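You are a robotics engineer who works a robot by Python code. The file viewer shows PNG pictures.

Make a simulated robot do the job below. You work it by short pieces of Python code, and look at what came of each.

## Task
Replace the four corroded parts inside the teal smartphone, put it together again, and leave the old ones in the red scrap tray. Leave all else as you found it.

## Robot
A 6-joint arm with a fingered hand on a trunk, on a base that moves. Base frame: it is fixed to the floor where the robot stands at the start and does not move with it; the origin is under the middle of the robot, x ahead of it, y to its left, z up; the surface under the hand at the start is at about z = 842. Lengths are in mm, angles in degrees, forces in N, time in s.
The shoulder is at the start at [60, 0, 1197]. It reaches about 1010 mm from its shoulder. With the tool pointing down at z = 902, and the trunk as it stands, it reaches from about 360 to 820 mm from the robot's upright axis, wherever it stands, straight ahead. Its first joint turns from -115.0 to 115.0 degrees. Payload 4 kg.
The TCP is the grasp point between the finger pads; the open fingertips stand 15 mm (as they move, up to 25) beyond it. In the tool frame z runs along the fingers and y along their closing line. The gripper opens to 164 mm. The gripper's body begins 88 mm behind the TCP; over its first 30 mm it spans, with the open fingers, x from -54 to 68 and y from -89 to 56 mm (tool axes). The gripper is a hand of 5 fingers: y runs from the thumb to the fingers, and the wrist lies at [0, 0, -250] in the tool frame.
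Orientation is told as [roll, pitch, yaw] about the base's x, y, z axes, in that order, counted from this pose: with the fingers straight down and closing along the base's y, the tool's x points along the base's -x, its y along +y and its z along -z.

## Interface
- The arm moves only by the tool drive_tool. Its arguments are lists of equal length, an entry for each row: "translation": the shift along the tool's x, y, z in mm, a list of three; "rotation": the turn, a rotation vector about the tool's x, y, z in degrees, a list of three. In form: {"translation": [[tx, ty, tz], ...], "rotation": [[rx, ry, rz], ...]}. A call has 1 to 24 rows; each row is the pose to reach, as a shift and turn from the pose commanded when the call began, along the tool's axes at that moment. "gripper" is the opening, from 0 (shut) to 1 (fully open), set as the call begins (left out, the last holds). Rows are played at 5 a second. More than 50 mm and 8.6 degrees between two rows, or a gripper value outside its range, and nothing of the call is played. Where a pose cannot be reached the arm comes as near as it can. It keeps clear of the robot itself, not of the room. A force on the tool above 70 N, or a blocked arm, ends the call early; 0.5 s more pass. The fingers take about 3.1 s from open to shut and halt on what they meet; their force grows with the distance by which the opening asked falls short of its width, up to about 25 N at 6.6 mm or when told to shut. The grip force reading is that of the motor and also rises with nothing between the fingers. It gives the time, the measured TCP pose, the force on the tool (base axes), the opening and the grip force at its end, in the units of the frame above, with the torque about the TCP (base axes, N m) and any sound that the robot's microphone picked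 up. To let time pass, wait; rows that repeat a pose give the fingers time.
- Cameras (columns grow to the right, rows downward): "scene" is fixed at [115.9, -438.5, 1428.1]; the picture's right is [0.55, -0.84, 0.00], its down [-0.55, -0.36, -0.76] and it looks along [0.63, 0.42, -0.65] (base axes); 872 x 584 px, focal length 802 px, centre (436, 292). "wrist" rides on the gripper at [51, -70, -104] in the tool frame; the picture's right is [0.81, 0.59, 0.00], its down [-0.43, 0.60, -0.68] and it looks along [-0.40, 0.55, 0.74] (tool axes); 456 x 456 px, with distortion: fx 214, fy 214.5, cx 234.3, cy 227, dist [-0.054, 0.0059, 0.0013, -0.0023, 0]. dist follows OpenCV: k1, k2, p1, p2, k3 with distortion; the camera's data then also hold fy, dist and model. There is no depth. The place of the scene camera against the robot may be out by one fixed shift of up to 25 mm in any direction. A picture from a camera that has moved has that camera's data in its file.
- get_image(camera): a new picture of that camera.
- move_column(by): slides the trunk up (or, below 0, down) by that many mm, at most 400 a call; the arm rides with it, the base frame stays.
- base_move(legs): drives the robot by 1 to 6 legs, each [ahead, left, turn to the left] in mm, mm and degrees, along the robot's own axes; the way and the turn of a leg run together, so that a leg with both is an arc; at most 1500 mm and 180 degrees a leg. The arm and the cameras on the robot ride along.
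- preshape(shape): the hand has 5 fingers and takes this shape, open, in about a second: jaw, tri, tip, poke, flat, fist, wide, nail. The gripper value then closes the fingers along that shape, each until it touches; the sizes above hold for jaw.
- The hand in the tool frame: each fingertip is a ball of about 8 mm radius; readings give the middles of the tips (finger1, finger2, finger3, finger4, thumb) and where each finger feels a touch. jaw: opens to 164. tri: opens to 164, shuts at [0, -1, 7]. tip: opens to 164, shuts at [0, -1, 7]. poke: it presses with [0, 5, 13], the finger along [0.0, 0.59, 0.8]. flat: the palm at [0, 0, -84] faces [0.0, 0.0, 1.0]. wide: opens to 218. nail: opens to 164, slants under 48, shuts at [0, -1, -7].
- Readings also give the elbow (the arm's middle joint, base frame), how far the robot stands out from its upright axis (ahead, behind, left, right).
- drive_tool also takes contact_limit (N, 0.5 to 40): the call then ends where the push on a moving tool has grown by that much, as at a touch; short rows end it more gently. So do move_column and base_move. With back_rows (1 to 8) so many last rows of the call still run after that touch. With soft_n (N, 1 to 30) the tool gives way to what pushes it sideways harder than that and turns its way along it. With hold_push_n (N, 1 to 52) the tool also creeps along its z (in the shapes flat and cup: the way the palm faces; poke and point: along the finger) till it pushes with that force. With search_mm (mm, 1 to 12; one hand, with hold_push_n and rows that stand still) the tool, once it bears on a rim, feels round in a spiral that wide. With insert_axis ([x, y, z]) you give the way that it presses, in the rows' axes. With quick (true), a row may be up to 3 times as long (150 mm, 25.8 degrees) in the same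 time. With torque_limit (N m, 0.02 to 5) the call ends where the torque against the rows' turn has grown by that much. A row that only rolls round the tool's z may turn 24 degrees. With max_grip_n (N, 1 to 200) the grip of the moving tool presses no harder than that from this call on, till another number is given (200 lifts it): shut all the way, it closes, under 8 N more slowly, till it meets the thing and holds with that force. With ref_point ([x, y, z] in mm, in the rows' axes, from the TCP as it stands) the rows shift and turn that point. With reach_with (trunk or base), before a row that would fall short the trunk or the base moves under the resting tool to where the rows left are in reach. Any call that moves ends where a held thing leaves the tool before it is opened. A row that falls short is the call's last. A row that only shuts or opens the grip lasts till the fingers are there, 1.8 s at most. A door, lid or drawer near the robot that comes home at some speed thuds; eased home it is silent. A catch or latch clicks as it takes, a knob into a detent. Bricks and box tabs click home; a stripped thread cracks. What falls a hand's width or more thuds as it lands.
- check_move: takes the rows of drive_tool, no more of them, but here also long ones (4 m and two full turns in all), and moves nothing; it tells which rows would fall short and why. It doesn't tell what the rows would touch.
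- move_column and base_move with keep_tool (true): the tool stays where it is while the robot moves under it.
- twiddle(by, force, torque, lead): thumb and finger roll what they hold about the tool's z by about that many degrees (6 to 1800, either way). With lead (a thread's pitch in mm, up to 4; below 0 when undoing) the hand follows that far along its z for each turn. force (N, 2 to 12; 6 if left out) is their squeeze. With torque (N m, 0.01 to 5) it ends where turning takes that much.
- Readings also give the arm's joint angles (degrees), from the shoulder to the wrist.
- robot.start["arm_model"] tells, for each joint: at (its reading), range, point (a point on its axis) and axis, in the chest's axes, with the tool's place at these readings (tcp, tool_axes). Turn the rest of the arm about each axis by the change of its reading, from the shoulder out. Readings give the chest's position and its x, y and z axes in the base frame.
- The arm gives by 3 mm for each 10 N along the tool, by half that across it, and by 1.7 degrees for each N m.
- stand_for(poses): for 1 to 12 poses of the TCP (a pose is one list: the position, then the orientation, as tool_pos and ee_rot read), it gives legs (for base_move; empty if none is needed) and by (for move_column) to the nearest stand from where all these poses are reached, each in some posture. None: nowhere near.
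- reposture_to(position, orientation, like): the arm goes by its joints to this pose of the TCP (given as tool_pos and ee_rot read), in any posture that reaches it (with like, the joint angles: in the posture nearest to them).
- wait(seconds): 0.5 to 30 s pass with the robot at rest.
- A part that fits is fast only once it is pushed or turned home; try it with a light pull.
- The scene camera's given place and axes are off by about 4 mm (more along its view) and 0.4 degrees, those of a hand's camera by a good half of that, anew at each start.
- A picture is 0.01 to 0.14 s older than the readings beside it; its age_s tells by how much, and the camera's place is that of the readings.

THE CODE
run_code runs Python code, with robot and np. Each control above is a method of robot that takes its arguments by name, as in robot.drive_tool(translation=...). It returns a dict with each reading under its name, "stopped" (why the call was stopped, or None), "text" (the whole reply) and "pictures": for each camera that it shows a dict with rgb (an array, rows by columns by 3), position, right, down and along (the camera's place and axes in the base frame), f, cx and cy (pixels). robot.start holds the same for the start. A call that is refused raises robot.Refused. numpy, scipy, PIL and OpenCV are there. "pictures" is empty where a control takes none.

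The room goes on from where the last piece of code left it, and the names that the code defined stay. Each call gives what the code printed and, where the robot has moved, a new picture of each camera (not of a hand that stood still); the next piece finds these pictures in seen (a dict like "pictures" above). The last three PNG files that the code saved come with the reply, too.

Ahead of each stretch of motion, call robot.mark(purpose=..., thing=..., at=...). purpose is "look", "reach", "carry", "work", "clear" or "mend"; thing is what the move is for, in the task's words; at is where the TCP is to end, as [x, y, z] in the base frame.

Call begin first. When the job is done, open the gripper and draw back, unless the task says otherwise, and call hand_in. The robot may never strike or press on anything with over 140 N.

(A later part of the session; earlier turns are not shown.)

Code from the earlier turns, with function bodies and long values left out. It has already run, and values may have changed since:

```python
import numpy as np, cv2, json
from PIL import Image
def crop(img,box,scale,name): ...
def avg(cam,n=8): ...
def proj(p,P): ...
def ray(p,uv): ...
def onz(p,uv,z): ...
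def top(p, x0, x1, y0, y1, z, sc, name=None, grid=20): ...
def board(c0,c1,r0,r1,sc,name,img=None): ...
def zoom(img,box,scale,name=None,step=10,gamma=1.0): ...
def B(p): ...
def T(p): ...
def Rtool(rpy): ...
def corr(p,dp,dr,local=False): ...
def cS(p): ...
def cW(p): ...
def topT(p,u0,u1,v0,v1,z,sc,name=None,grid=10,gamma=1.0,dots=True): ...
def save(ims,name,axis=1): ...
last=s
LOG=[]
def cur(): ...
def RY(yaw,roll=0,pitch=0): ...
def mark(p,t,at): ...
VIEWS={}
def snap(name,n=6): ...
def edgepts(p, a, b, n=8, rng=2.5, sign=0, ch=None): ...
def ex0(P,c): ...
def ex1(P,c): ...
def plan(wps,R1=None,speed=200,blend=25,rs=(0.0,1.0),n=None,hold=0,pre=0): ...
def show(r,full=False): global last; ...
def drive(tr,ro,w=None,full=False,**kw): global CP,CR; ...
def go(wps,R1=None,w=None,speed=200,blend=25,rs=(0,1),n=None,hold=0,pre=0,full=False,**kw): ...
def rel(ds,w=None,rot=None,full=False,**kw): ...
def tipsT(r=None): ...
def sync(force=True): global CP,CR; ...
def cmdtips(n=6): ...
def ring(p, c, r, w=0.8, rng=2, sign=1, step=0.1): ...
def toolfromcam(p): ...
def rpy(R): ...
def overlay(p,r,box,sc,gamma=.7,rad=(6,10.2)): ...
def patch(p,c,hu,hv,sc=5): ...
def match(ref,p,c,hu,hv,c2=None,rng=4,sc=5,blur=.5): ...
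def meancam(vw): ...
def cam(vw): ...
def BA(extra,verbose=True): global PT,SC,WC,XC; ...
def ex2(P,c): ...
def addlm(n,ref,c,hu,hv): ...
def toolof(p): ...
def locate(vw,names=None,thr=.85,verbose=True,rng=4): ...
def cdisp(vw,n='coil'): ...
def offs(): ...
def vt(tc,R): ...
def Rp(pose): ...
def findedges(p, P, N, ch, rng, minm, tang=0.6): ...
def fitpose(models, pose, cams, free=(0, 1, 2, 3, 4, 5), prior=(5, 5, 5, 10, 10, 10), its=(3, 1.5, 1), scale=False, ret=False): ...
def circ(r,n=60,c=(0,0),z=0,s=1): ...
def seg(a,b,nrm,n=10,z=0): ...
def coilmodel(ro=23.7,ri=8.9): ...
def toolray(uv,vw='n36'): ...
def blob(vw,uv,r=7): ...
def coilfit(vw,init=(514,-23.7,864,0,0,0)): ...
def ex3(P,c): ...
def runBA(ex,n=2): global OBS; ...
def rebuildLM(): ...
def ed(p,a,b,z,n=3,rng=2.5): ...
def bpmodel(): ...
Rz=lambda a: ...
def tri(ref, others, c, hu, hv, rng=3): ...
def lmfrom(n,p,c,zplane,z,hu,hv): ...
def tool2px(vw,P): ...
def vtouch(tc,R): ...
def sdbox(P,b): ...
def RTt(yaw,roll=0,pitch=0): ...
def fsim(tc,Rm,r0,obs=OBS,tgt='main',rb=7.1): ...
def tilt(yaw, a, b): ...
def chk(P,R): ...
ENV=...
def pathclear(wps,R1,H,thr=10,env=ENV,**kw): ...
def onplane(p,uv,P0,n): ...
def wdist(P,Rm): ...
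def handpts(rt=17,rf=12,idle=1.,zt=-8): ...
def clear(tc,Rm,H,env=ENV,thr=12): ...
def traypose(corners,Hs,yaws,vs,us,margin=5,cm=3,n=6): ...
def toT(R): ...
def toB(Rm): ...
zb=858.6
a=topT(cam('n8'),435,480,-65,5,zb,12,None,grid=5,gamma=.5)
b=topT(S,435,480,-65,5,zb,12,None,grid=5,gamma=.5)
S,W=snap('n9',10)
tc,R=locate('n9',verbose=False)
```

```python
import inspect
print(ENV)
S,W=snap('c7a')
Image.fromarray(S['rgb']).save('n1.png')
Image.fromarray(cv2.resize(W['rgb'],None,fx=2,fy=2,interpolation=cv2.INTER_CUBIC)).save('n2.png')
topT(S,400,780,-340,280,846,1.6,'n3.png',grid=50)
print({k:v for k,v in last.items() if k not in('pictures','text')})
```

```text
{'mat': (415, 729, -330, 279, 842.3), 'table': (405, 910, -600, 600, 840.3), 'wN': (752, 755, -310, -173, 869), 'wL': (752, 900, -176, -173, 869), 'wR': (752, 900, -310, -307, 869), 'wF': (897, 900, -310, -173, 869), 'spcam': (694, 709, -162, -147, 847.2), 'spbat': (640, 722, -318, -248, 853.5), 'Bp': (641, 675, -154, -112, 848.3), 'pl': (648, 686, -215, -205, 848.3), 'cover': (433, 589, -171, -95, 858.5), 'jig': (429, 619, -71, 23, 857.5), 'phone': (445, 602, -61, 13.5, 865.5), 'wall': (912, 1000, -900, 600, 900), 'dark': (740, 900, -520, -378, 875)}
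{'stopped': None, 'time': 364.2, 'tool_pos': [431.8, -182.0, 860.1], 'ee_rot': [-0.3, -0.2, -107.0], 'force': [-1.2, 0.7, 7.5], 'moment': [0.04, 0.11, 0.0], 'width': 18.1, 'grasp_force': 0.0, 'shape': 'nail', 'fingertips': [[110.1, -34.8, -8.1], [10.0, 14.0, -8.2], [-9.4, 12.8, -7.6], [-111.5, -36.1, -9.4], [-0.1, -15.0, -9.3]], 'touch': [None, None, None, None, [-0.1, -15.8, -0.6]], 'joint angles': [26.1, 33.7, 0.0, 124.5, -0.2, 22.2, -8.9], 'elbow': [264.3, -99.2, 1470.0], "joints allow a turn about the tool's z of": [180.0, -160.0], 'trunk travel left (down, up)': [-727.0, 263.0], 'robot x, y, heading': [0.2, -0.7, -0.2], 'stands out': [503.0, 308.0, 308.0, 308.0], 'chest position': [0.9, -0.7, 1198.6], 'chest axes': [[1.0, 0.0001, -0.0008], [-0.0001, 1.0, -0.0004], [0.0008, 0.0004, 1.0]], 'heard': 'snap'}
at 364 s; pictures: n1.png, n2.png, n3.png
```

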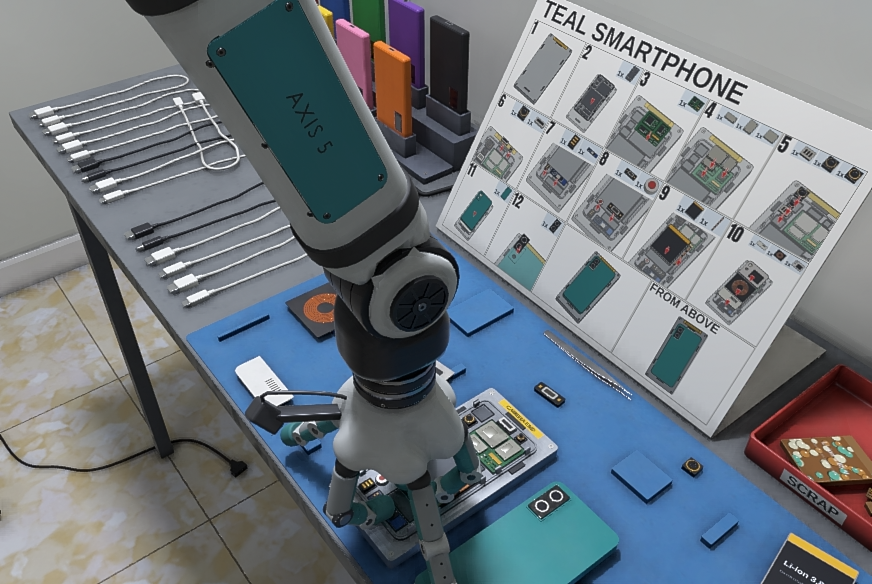

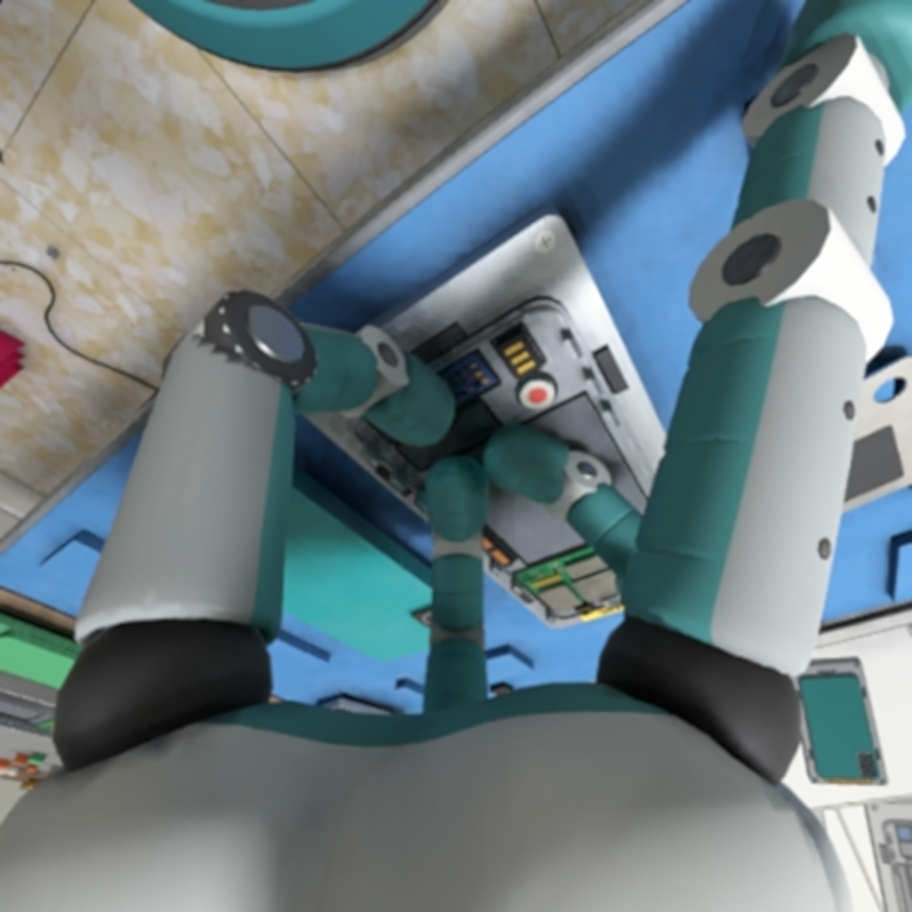

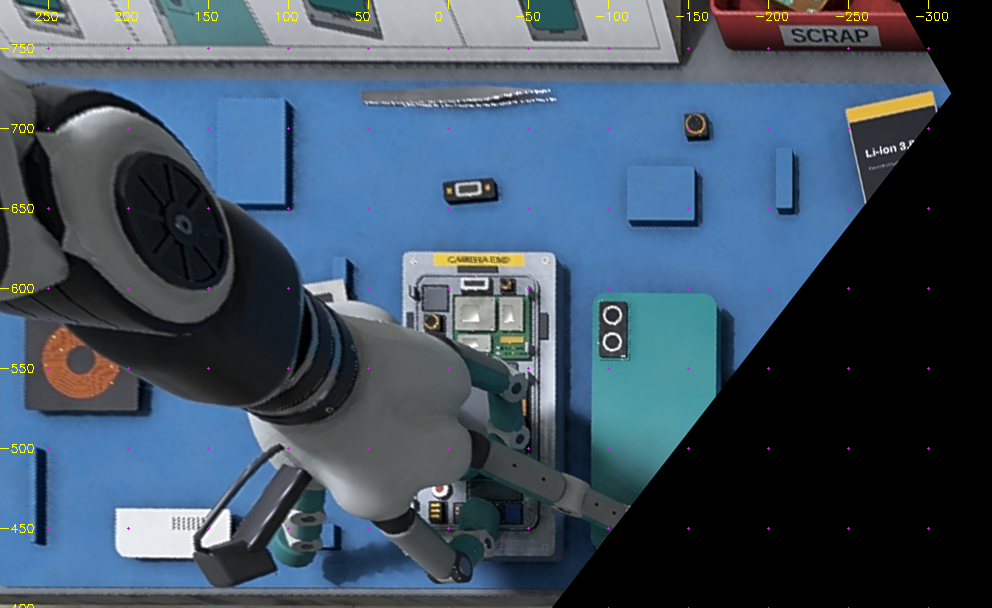

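```python
print(list(VIEWS.keys()))
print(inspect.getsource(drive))
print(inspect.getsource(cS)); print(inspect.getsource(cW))
a=topT(S,640,685,-42,15,846.6,12,None,grid=5)
save([a],'n1.png')
for i,l in enumerate(LOG):
    if i>len(LOG)-75: print(i,l['time'],T(l['tool_pos']).round(1),l['ee_rot'],T(l['force']).round(1),l['width'],l['grasp_force'],l['stopped'],l.get('heard'))
```

```text
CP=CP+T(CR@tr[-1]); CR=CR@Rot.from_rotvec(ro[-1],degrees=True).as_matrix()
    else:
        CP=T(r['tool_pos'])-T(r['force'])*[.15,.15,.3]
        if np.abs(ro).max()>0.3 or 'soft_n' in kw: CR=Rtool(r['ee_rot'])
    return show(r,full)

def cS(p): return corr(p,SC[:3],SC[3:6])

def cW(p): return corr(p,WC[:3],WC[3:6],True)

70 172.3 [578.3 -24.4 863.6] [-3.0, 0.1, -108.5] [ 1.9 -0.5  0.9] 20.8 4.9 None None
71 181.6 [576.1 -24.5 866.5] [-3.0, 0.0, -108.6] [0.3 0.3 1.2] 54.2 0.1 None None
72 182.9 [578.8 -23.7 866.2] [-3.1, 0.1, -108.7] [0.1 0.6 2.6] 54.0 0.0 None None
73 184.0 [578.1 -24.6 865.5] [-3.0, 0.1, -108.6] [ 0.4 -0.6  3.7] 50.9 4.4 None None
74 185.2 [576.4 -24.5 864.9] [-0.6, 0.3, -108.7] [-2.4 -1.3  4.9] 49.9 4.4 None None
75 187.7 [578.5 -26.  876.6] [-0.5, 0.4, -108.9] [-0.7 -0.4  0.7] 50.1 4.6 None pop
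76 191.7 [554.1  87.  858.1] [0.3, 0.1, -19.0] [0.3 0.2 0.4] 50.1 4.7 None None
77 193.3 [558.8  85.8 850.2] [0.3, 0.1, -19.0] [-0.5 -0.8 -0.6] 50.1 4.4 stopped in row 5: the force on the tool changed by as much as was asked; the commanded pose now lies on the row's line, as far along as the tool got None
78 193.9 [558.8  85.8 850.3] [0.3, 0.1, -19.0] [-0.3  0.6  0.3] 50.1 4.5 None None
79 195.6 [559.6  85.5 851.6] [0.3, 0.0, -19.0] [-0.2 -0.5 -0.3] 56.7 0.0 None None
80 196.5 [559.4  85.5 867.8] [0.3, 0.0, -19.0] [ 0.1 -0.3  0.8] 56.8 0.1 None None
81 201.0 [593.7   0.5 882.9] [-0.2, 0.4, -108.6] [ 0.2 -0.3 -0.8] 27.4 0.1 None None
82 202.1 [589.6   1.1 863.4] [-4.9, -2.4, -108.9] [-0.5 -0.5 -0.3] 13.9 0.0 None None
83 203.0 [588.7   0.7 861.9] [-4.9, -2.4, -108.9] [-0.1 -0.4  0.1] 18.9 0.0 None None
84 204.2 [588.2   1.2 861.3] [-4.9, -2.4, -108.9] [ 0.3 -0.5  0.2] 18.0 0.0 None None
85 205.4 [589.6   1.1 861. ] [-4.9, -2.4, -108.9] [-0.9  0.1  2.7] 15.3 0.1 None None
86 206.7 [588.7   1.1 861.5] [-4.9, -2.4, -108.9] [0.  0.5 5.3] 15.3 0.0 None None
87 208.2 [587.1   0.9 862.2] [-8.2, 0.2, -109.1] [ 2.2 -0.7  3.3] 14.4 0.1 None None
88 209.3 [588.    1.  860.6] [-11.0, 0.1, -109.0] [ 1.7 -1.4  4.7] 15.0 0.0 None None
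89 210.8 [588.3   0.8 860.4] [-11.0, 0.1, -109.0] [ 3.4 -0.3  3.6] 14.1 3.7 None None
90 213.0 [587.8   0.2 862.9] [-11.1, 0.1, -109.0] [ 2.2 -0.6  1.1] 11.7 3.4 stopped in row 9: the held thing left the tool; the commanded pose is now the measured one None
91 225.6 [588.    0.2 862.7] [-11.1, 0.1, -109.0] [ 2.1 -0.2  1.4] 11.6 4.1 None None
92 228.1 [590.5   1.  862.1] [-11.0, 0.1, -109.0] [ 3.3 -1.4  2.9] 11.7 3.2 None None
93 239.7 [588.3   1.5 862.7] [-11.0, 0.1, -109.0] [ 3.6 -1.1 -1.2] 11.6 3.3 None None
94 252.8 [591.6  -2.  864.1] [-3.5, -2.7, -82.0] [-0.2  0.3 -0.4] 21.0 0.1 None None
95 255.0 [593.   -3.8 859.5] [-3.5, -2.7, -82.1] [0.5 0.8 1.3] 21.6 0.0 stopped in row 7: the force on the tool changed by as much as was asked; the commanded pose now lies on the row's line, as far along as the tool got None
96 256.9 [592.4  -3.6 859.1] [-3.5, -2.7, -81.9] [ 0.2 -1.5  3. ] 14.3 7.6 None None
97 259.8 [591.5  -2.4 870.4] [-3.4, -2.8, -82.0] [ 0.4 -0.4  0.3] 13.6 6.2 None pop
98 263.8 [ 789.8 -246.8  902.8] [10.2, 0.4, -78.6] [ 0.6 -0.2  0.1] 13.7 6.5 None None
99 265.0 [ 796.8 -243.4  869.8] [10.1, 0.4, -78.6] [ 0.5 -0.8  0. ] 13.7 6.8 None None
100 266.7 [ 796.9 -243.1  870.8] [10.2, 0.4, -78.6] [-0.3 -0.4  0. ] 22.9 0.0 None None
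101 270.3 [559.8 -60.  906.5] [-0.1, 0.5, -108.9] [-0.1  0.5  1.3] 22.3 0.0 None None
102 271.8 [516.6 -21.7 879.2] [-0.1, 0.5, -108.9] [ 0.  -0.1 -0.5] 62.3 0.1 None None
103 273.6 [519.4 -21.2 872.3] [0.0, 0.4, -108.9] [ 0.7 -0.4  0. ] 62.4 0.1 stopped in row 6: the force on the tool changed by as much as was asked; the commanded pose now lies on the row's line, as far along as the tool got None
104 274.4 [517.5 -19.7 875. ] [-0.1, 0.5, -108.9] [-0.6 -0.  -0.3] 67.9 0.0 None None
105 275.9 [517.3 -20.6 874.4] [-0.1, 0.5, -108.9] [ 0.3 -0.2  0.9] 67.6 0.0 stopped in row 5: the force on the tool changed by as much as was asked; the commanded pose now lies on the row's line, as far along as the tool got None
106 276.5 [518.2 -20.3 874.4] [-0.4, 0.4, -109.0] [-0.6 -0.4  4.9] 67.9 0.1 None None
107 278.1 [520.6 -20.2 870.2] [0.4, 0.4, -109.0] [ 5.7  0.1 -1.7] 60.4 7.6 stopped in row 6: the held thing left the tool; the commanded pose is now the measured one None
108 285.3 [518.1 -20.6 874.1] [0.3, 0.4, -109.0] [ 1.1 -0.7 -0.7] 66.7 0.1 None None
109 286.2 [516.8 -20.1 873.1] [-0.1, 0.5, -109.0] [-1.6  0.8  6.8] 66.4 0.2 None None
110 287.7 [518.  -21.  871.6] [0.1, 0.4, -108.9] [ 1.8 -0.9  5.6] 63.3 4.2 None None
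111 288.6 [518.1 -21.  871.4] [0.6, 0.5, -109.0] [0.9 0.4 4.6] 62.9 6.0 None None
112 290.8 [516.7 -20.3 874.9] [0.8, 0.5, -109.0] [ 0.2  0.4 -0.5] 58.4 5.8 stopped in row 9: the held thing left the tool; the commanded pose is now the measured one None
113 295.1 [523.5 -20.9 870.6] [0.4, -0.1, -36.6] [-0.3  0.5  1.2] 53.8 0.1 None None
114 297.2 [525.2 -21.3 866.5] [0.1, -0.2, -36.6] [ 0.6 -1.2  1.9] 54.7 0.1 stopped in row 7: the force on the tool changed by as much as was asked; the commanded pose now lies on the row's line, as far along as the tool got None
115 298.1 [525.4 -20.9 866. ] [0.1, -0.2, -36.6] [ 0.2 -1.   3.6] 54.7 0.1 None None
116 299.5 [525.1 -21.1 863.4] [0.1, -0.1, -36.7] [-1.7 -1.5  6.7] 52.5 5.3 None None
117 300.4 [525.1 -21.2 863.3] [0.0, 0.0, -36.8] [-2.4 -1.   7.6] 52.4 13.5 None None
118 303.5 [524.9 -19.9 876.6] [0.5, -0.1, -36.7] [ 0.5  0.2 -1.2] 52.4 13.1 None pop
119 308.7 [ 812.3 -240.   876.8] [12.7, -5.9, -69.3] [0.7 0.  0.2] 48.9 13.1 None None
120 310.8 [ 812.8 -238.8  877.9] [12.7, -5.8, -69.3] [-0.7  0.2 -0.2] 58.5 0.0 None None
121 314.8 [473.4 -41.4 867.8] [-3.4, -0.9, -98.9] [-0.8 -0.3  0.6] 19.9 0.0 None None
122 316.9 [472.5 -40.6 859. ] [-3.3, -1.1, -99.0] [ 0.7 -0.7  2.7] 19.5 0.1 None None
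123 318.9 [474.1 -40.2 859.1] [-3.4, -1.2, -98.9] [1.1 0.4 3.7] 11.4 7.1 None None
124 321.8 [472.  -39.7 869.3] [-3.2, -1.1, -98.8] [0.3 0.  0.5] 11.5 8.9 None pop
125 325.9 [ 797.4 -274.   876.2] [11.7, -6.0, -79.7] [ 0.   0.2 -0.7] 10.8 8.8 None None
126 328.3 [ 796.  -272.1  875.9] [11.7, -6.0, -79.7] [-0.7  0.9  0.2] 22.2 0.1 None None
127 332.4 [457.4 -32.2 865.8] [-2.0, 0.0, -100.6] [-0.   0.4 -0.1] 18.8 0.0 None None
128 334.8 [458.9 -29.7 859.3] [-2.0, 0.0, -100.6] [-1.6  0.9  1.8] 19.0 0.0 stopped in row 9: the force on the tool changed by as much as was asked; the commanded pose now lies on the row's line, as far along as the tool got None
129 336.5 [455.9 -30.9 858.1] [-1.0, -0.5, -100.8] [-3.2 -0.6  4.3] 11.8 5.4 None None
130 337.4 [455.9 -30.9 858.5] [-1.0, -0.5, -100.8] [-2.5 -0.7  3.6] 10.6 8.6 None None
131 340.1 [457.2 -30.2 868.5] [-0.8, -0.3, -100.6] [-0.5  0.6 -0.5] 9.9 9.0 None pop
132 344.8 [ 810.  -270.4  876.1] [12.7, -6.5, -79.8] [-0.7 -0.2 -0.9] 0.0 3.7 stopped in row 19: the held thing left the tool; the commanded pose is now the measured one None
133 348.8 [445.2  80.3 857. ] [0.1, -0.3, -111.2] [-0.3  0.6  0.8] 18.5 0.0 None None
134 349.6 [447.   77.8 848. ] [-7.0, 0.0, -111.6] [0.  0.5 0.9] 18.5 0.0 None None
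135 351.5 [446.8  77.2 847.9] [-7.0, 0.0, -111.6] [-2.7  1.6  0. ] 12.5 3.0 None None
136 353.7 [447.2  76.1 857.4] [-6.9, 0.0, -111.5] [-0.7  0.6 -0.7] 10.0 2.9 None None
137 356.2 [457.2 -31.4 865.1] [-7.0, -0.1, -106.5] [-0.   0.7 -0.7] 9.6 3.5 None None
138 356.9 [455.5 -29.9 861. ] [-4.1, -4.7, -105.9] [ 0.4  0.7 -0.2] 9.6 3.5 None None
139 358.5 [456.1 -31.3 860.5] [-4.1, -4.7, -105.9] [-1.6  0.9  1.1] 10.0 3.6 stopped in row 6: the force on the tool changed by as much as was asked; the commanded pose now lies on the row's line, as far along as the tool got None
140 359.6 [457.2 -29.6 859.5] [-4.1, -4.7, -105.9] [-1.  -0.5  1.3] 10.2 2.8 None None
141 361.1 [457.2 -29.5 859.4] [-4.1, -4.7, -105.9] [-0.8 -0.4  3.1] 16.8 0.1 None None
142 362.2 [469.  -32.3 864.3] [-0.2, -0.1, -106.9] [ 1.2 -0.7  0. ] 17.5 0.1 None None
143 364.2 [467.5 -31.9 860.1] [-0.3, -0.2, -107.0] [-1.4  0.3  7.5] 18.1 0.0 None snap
at 364 s; pictures: n1.png
```

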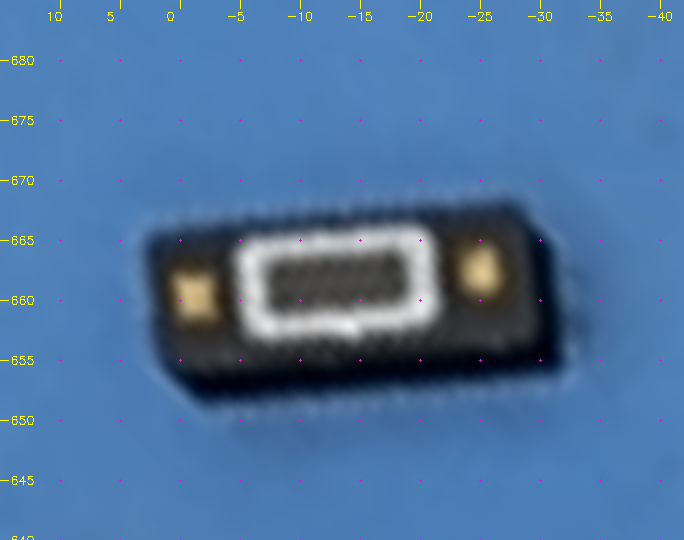

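```python
R1=RY(*tilt(-88,3.5,1.5))
wps=[(468.5,-31.3,890),(655,-14,893),(663.6,-13.0,856)]
H=handpts(17,17,0)
print(pathclear(wps,R1,H,speed=200,blend=[25,40],rs=(.1,.8)))
print(clear((663.8,-13,844.3),RTt(*tilt(-88,3.5,1.5)),H))
print(clear((663.8,-13,844.3),RTt(*tilt(-88,3.5,1.5)),handpts(14,14,.6)))
print(chk((663.8,-13,844.3),R1))
import sys
src=inspect.getsource(drive); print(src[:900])
```

```text
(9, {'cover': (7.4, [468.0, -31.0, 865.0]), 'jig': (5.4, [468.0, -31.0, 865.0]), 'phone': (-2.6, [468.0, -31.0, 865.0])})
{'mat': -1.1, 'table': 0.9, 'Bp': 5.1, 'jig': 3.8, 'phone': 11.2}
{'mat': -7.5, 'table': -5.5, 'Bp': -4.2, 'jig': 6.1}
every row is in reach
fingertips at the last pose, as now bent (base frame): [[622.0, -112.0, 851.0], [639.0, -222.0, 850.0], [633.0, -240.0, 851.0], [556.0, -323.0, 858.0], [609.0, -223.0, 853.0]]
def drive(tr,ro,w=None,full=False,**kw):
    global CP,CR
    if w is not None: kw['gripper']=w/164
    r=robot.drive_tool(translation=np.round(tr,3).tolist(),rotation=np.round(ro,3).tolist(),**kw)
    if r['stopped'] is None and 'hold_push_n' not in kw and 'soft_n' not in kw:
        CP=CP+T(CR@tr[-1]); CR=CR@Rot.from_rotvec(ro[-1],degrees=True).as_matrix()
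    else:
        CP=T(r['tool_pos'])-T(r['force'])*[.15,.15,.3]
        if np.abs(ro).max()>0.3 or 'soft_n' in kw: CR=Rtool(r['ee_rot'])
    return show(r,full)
at 364 s; pictures: scene, wrist
```

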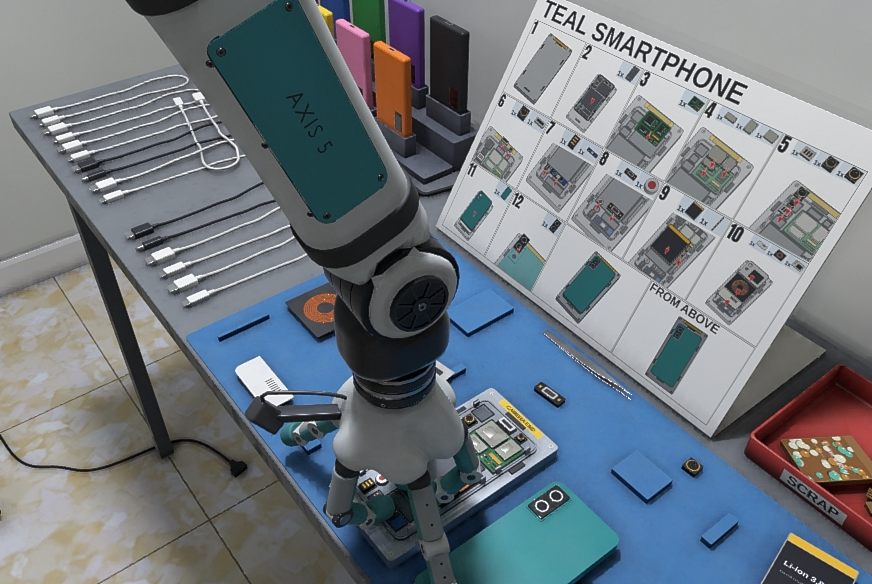

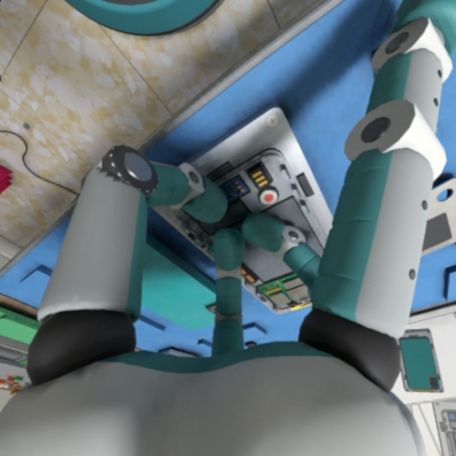

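```python
R1=RY(*tilt(-90,3.5,1.5))
mark('reach','new speaker',(664,-13.0,844.5))
go([(468.5,-31.3,892),(655,-14,895),(664,-13.0,856)],R1,w=21.5,speed=200,blend=[25,40],rs=(.1,.8),max_grip_n=200)
S,W=snap('nsp0'); tc,R=locate('nsp0')
print(vt(tc,R))
p=cam('nsp0')
save([topT(p,635,690,-45,20,846.6,8,None,grid=5),topT(S,635,690,-45,20,846.6,8,None,grid=5)],'n1.png')
```

```text
t 366.4 T [664.26 -13.41 857.3 ] cmd [664. -13. 856.] rot -3.4 -1.5 -90.15 F [0.1 0.8 0.3] M [ 0.02 -0.06 -0.01] w 21.6 g 0.1 stop None
nsp0 tool [664.45 -13.63 857.04] [ -3.51  -1.45 -89.99] corr [0. 0. 0. 0. 0. 0.] []
[[ 630.2   96.7  864.5]
 [ 679.2   -2.1  864.5]
 [ 679.9  -24.5  864.7]
 [ 629.  -124.8  871.4]
 [ 645.9  -12.7  865.1]]
at 366 s; pictures: scene, wrist, n1.png
```

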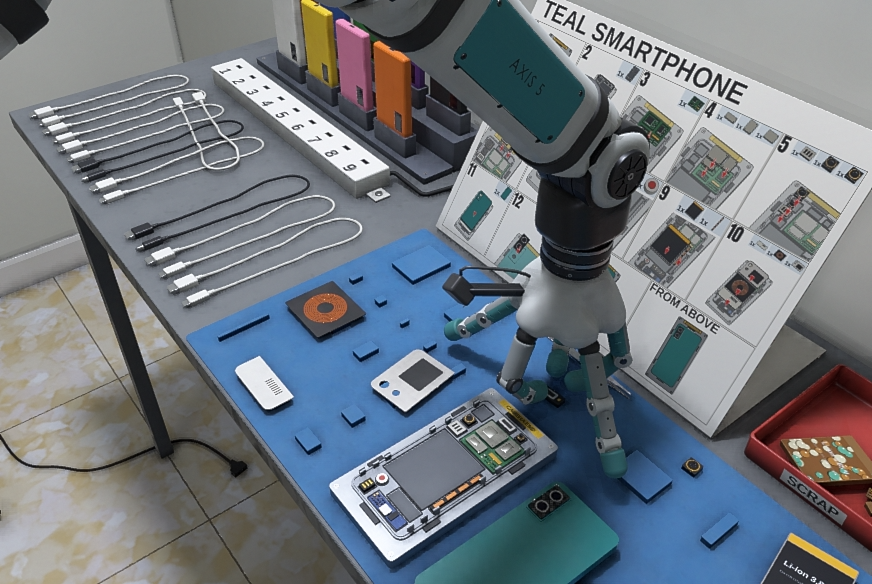

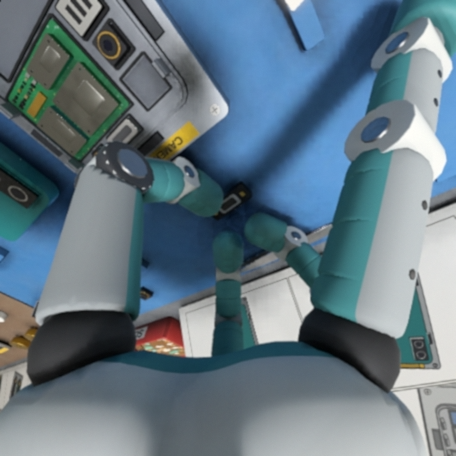

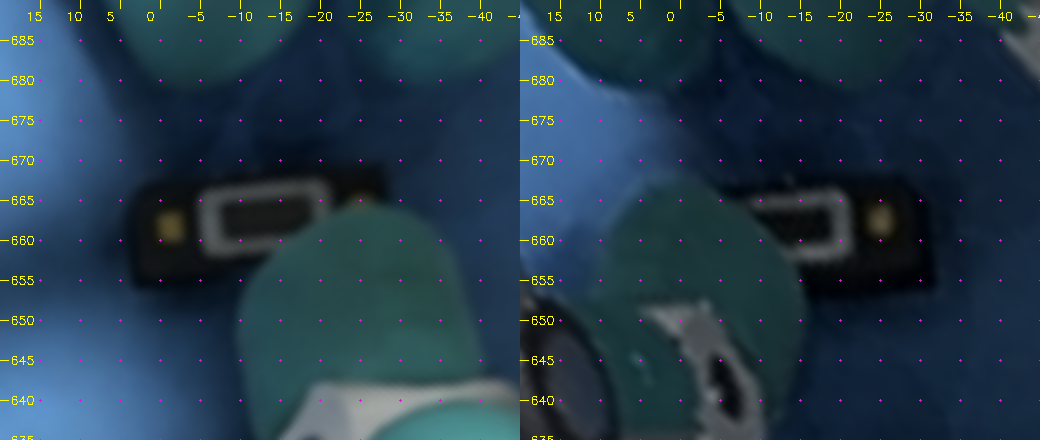

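```python
mark('reach','new speaker',(664.6,-13.0,843.8))
d=np.array([.5,.3,-13.6])
r=rel([d*k for k in(.3,.6,.8,.92,1,1)],contact_limit=1.5,full=True)
S,W=snap('nsp1'); tc,R=locate('nsp1'); print(vt(tc,R))
p=cam('nsp1')
save([topT(p,635,690,-45,20,846.6,8,None,grid=5,gamma=.6),topT(S,635,690,-45,20,846.6,8,None,grid=5,gamma=.6)],'n1.png')
```

```text
t 368.1 T [664.52 -14.49 842.9 ] cmd [664.34 -14.47 842.93] rot -3.6 -1.4 -90.05 F [ 1.2 -0.1 -0.1] M [-0.01 -0.01  0.02] w 21.6 g 0.1 stop stopped in row 6: the force on the tool changed by as much as was asked; the commanded pose now lies on the row's line, as far along as the tool got
    {'stopped in row 6': "the force on the tool changed by as much as was asked; the commanded pose now lies on the row's line, as far along as the tool got"}
    touch [None, None, None, None, [619.0, -14.1, 853.7]]
    tips [[110.1, -34.8, -8.1], [11.3, 14.3, -8.6], [-11.1, 15.0, -8.3], [-111.5, -36.1, -9.4], [0.7, -19.0, -6.9]] touch [None, None, None, None, [0.1, -46.1, -7.9]] joints [21.5, 56.3, 0.0, 80.4, -2.1, 46.6, -0.9]
nsp1 tool [664.18 -13.83 843.75] [ -3.51  -1.4  -90.06] corr [0. 0. 0. 0. 0. 0.] []
[[ 630.1   96.5  851.3]
 [ 679.    -2.4  851.2]
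 [ 679.6  -24.8  851.4]
 [ 628.6 -125.   858.1]
 [ 645.6  -12.9  851.8]]
at 368 s; pictures: scene, wrist, n1.png
```

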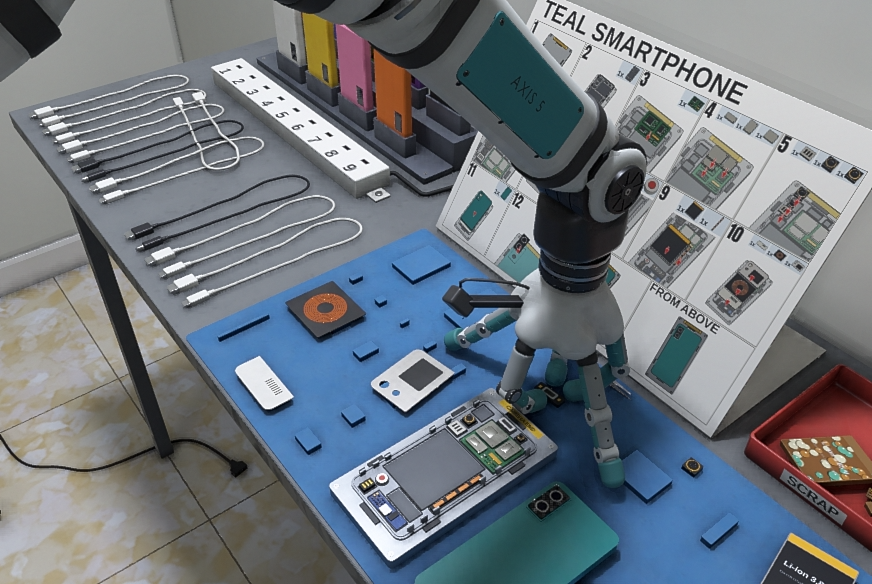

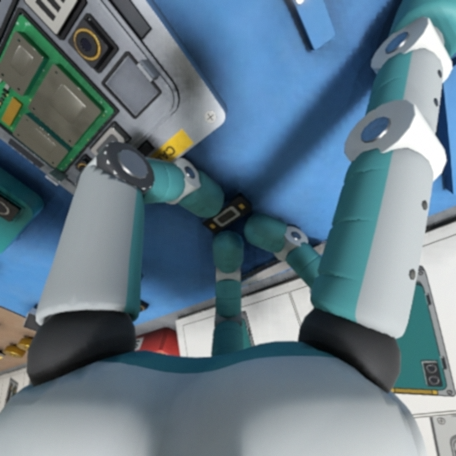

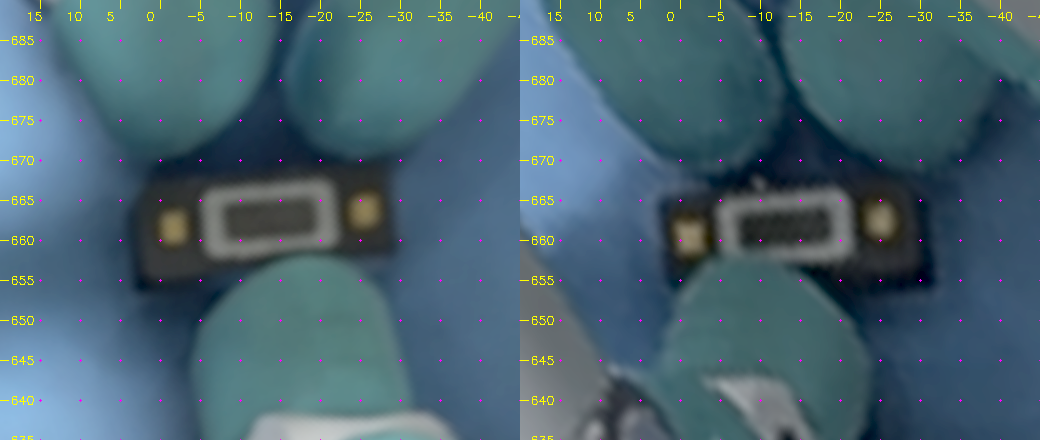

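```python
mark('reach','new speaker',(664.4,-14.0,843.5))
r=rel([(0,0,0)]*3,w=0,max_grip_n=3.5,full=True)
S,W=snap('nsp2'); tc,R=locate('nsp2'); print(vt(tc,R),vtouch(tc,R))
p=cam('nsp2')
save([topT(p,635,690,-45,20,846.6,8,None,grid=5,gamma=.6),topT(S,635,690,-45,20,846.6,8,None,grid=5,gamma=.6)],'n1.png')
```

```text
t 369.8 T [663.56 -12.91 843.6 ] cmd [664.34 -14.47 842.93] rot -3.6 -1.2 -89.95 F [0.5 1.6 2.1] M [0.17 0.05 0.04] w 11.6 g 3.4 stop None
    {'mean force': [0.36, 0.4, 1.65]}
    touch [[629.4, 92.6, 841.7], [669.0, -4.9, 844.9], [669.2, -20.0, 844.5], None, [655.5, -13.6, 844.8]]
    tips [[106.0, -35.0, -4.7], [7.5, 11.4, -8.0], [-8.1, 11.4, -7.8], [-102.1, -32.8, -1.6], [-0.4, -13.8, -7.5]] touch [[105.6, -34.0, 1.8], [8.0, 5.3, -1.8], [-7.1, 5.6, -1.1], None, [-0.7, -8.1, -0.7]] joints [21.5, 56.3, 0.0, 80.4, -1.8, 46.7, -1.2]
nsp2 tool [663.16 -13.11 843.95] [ -3.52  -1.14 -89.97] corr [0. 0. 0. 0. 0. 0.] []
[[ 628.5   93.   848.7]
 [ 675.    -5.5  851.1]
 [ 675.   -21.1  851.2]
 [ 630.6 -115.1  849.6]
 [ 649.8  -13.4  852.3]] [[629.1, 92.5, 842.1], [668.6, -5.1, 845.3], [668.8, -20.2, 844.8], None, [655.1, -13.8, 845.2]]
at 370 s; pictures: scene, wrist, n1.png
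```

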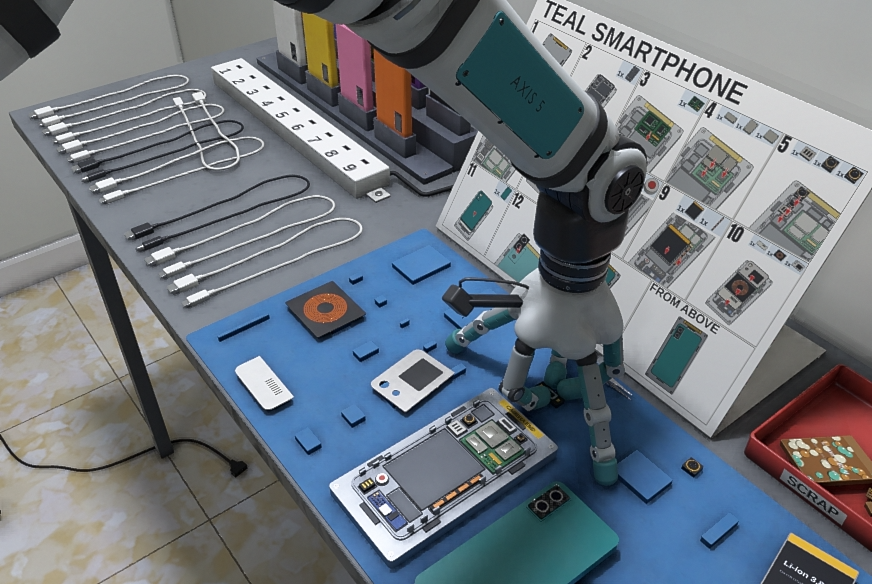

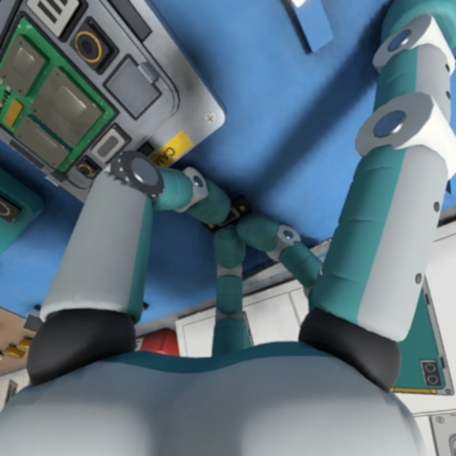

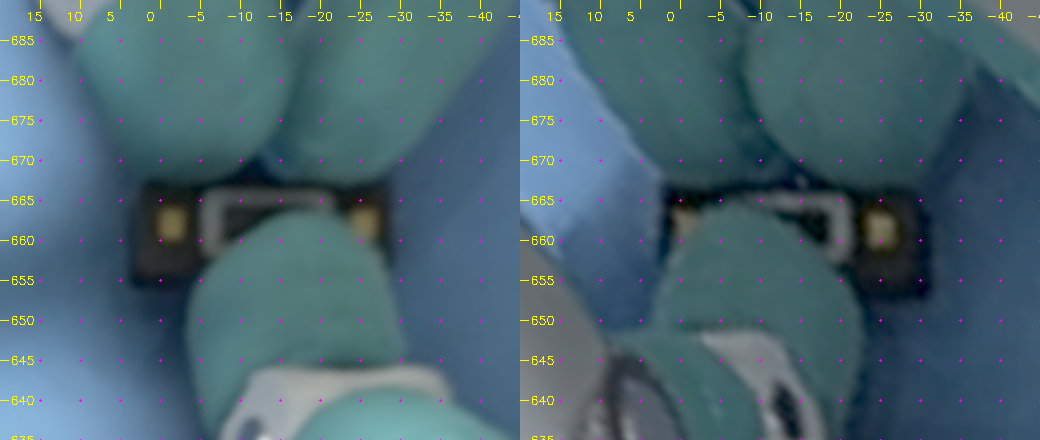

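```python
R1=RY(*tilt(-90.2,4,3))
mark('carry','new speaker',(471,-35.3,860))
wps=[(664.3,-14.4,893),(485,-34,895),(471,-35.3,868)]
print(pathclear(wps,R1,handpts(14,14,.7),speed=130,blend=[25,35],rs=(.15,.8)))
go(wps,R1,speed=130,blend=[25,35],rs=(.15,.8),full=True)
S,W=snap('nsp3'); tc,R=locate('nsp3'); print(vt(tc,R),vtouch(tc,R))
p=cam('nsp3'); z=tc[2]+2.65
save([topT(p,445,495,-65,-5,z,8,None,grid=5,gamma=.6),topT(S,445,495,-65,-5,z,8,None,grid=5,gamma=.6)],'n1.png')
S0=cS(VIEWS['nsp2'][0]); topT(S0,440,500,-70,20,859,10,'n2.png',grid=5)
```

```text
(14, {'mat': (-7.5, [664.0, -14.0, 846.0]), 'table': (-5.5, [664.0, -14.0, 846.0]), 'Bp': (-1.9, [664.0, -14.0, 846.0]), 'jig': (7.2, [471.0, -35.0, 868.0]), 'phone': (-0.8, [471.0, -35.0, 868.0]), 'cover': (6.2, [471.0, -35.0, 868.0])})
t 373.1 T [470.71 -33.24 867.2 ] cmd [471.  -35.3 868. ] rot -4.2 -3.2 -90.45 F [0.4 0.1 0.7] M [ 0.01  0.01 -0.01] w 11.1 g 3.2 stop None
    touch [None, [474.9, -25.2, 865.6], [474.7, -41.8, 866.7], None, [462.8, -32.4, 867.3]]
    tips [[99.6, -32.0, -1.1], [7.5, 11.4, -8.0], [-9.3, 11.2, -8.3], [-100.1, -32.3, -0.2], [0.5, -13.1, -6.8]] touch [None, [8.2, 4.2, 0.8], [-8.5, 4.1, 0.7], None, [0.8, -7.9, 0.4]] joints [24.3, 34.0, 0.0, 121.5, -7.1, 28.4, 1.6]
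nsp3 tool [471.42 -33.63 867.81] [ -4.13  -3.07 -90.45] corr [ 1.   -0.27  0.17 -0.03 -0.01  0.08] [('conn', 0.9, [-0.4, -1.0]), ('clampL2', 0.92, [0.4, 1.8]), ('scrNL', 0.94, [0.2, 1.0]), ('flex1', 0.88, [-0.2, 0.0]), ('vibB', 0.94, [-0.3, -0.1]), ('seatB', 0.98, [0.3, -0.2])]
[[ 440.4   66.3  865.9]
 [ 483.4  -25.9  874.6]
 [ 483.1  -42.6  875.8]
 [ 438.4 -133.2  875.7]
 [ 458.8  -32.6  875.5]] [None, [475.6, -25.5, 866.3], [475.4, -42.2, 867.3], None, [463.5, -32.8, 867.9]]
at 373 s; pictures: scene, wrist, n1.png, n2.png
```

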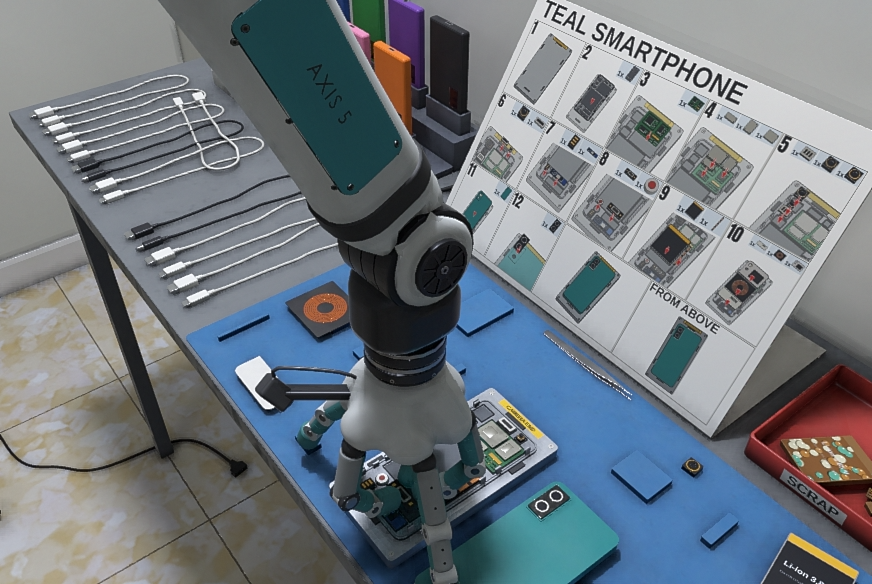

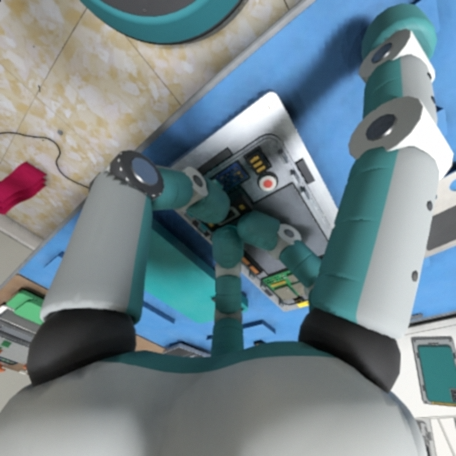

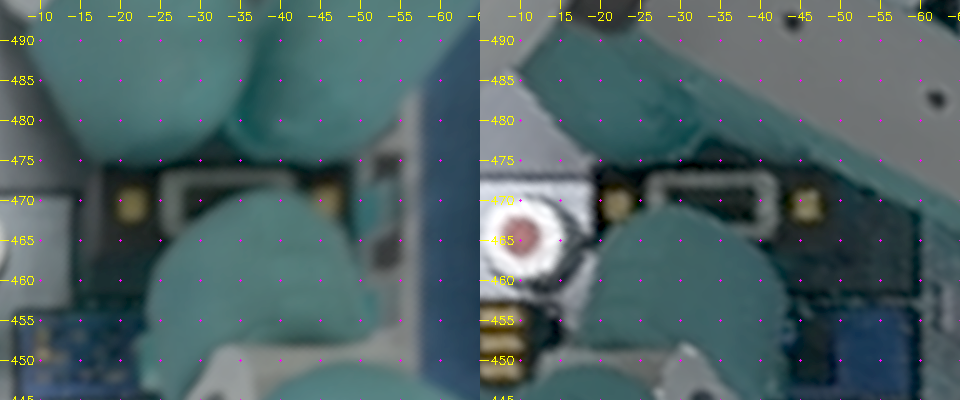

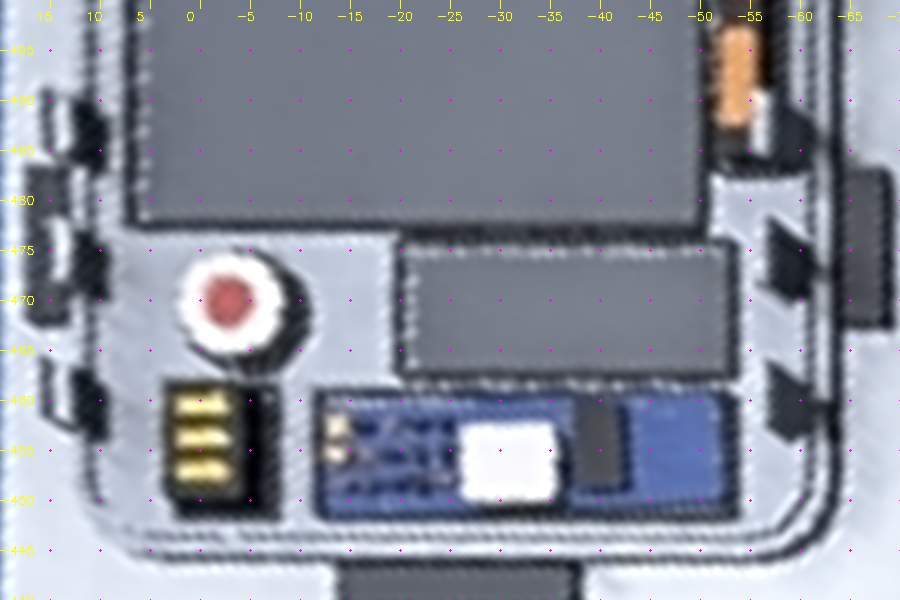

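```python
mark('carry','new speaker',(471.3,-35.5,860))
d=np.array([.2,-.9,-6.6])
r=rel([d*k for k in(.35,.7,.92,1)],contact_limit=1.5,full=True)
S,W=snap('nsp4'); tc,R=locate('nsp4'); print(vt(tc,R),vtouch(tc,R))
p=cam('nsp4'); z=tc[2]+2.65
save([topT(p,450,490,-60,-10,z,10,None,grid=5,gamma=.6),topT(S,450,490,-60,-10,z,10,None,grid=5,gamma=.6)],'n1.png')
```

```text
t 374.2 T [471.13 -35.11 862.1 ] cmd [471.2 -36.2 861.4] rot -4.2 -3.2 -90.45 F [ 0.9  0.  -0.7] M [0.   0.05 0.03] w 11.1 g 3.9 stop None
    touch [None, [474.8, -26.7, 861.1], [475.0, -44.1, 861.7], None, [463.0, -34.3, 862.8]]
    tips [[99.6, -32.0, -1.1], [7.5, 11.4, -8.0], [-9.3, 11.2, -8.3], [-100.1, -32.3, -0.2], [0.5, -13.1, -6.8]] touch [None, [8.5, 3.6, 0.3], [-8.9, 4.0, 0.6], None, [0.7, -8.2, -0.1]] joints [24.5, 34.9, 0.0, 121.2, -7.3, 27.8, 1.5]
nsp4 tool [471.84 -35.2  862.04] [ -4.02  -2.98 -90.52] corr [ 0.09 -0.59 -0.08 -0.01 -0.01  0.03] [('conn', 0.89, [-0.5, -1.0]), ('clampL2', 0.93, [0.6, 1.9]), ('scrNL', 0.96, [0.0, 0.8]), ('flex1', 0.88, [-0.1, -0.0]), ('vibB', 0.92, [-0.3, -0.1]), ('seatB', 0.97, [0.3, -0.2])]
[[ 440.9   64.7  860.2]
 [ 483.8  -27.4  868.8]
 [ 483.5  -44.2  870. ]
 [ 438.7 -134.7  869.7]
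 [ 459.3  -34.2  869.7]] [None, [475.5, -26.8, 861.0], [475.7, -44.2, 861.6], None, [463.7, -34.4, 862.7]]
at 374 s; pictures: scene, wrist, n1.png
```

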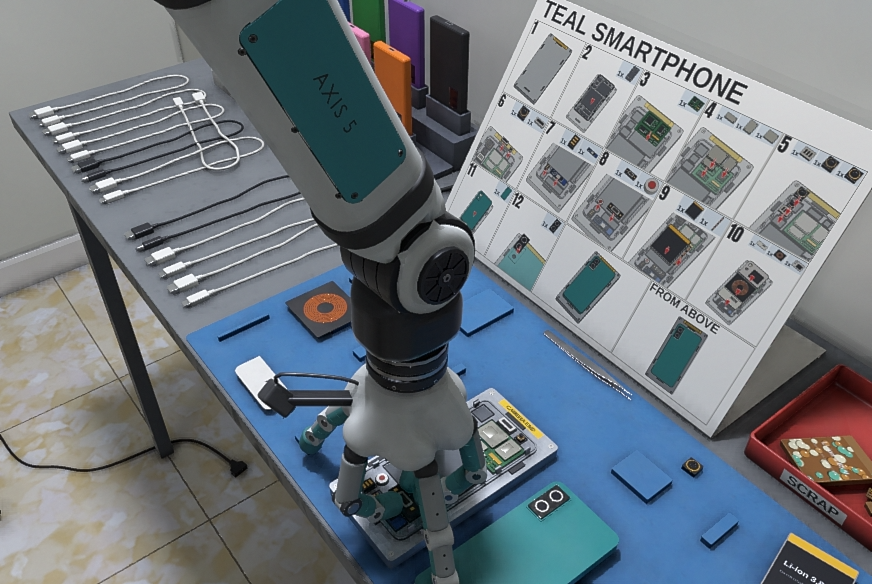

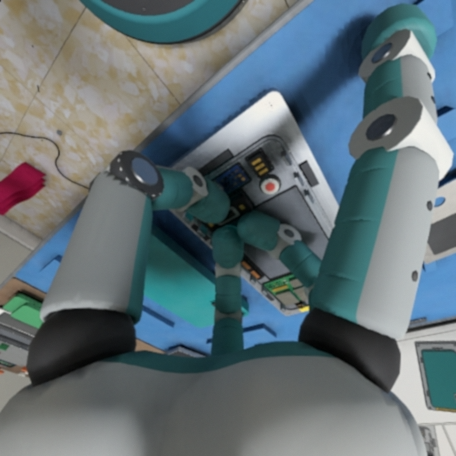

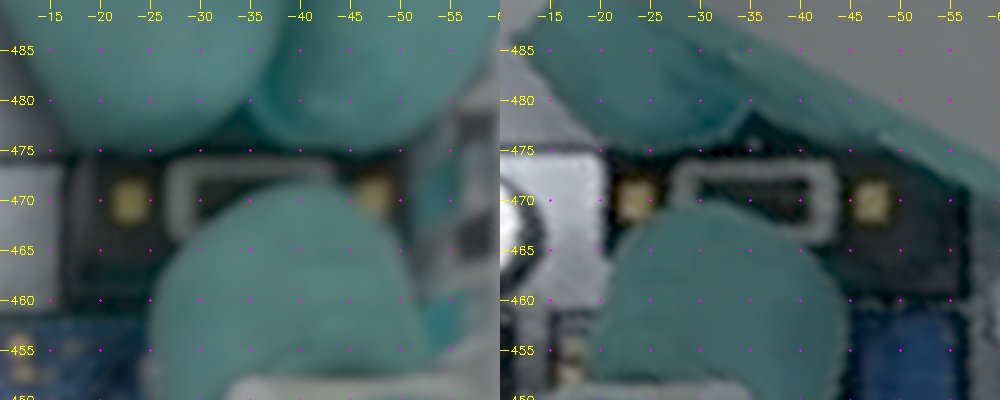

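```python
d=np.array([-.1,0,-2.8])
r=rel([d*k for k in(.4,.75,1,1)],contact_limit=2.5,full=True)
S,W=snap('nsp5'); tc,R=locate('nsp5'); print(vt(tc,R),vtouch(tc,R))
p=cam('nsp5'); z=tc[2]+2.65
save([topT(p,450,490,-60,-10,z,10,None,grid=5,gamma=.6),topT(S,450,490,-60,-10,z,10,None,grid=5,gamma=.6)],'n1.png')
```

```text
t 375.6 T [472.12 -35.82 860.5 ] cmd [472.09 -35.88 860.38] rot -4.2 -3.2 -90.45 F [0.2 0.4 0.4] M [-0.    0.03  0.  ] w 11.0 g 3.6 stop stopped in row 4: the force on the tool changed by as much as was asked; the commanded pose now lies on the row's line, as far along as the tool got
    {'stopped in row 4': "the force on the tool changed by as much as was asked; the commanded pose now lies on the row's line, as far along as the tool got"}
    touch [None, [475.9, -27.3, 859.3], [476.2, -45.5, 860.1], None, [464.2, -33.5, 861.4]]
    tips [[99.6, -32.0, -1.1], [9.4, 10.6, -7.4], [-8.8, 11.1, -6.3], [-100.1, -32.3, -0.2], [0.5, -13.1, -6.8]] touch [None, [8.6, 3.8, 0.4], [-9.6, 4.2, 0.6], None, [2.2, -8.0, -0.4]] joints [24.6, 35.2, 0.0, 121.1, -7.3, 27.6, 1.5]
nsp5 tool [471.84 -35.9  860.15] [ -3.96  -2.89 -90.43] corr [ 0.06 -0.26 -0.6   0.03 -0.04  0.1 ] [('conn', 0.9, [-0.4, -1.0]), ('clampL2', 0.93, [0.6, 2.0]), ('scrNL', 0.96, [0.2, 1.0]), ('flex1', 0.91, [-0.4, -0.1]), ('vibB', 0.93, [-0.3, -0.1]), ('seatB', 0.98, [0.2, -0.2])]
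[[ 440.7   64.   858.4]
 [ 483.   -26.3  866.3]
 [ 483.3  -44.5  866.1]
 [ 438.9 -135.5  867.6]
 [ 459.3  -34.9  867.8]] [None, [475.7, -27.4, 859.1], [475.9, -45.6, 859.7], None, [463.9, -33.6, 861.0]]
at 376 s; pictures: scene, wrist, n1.png
```

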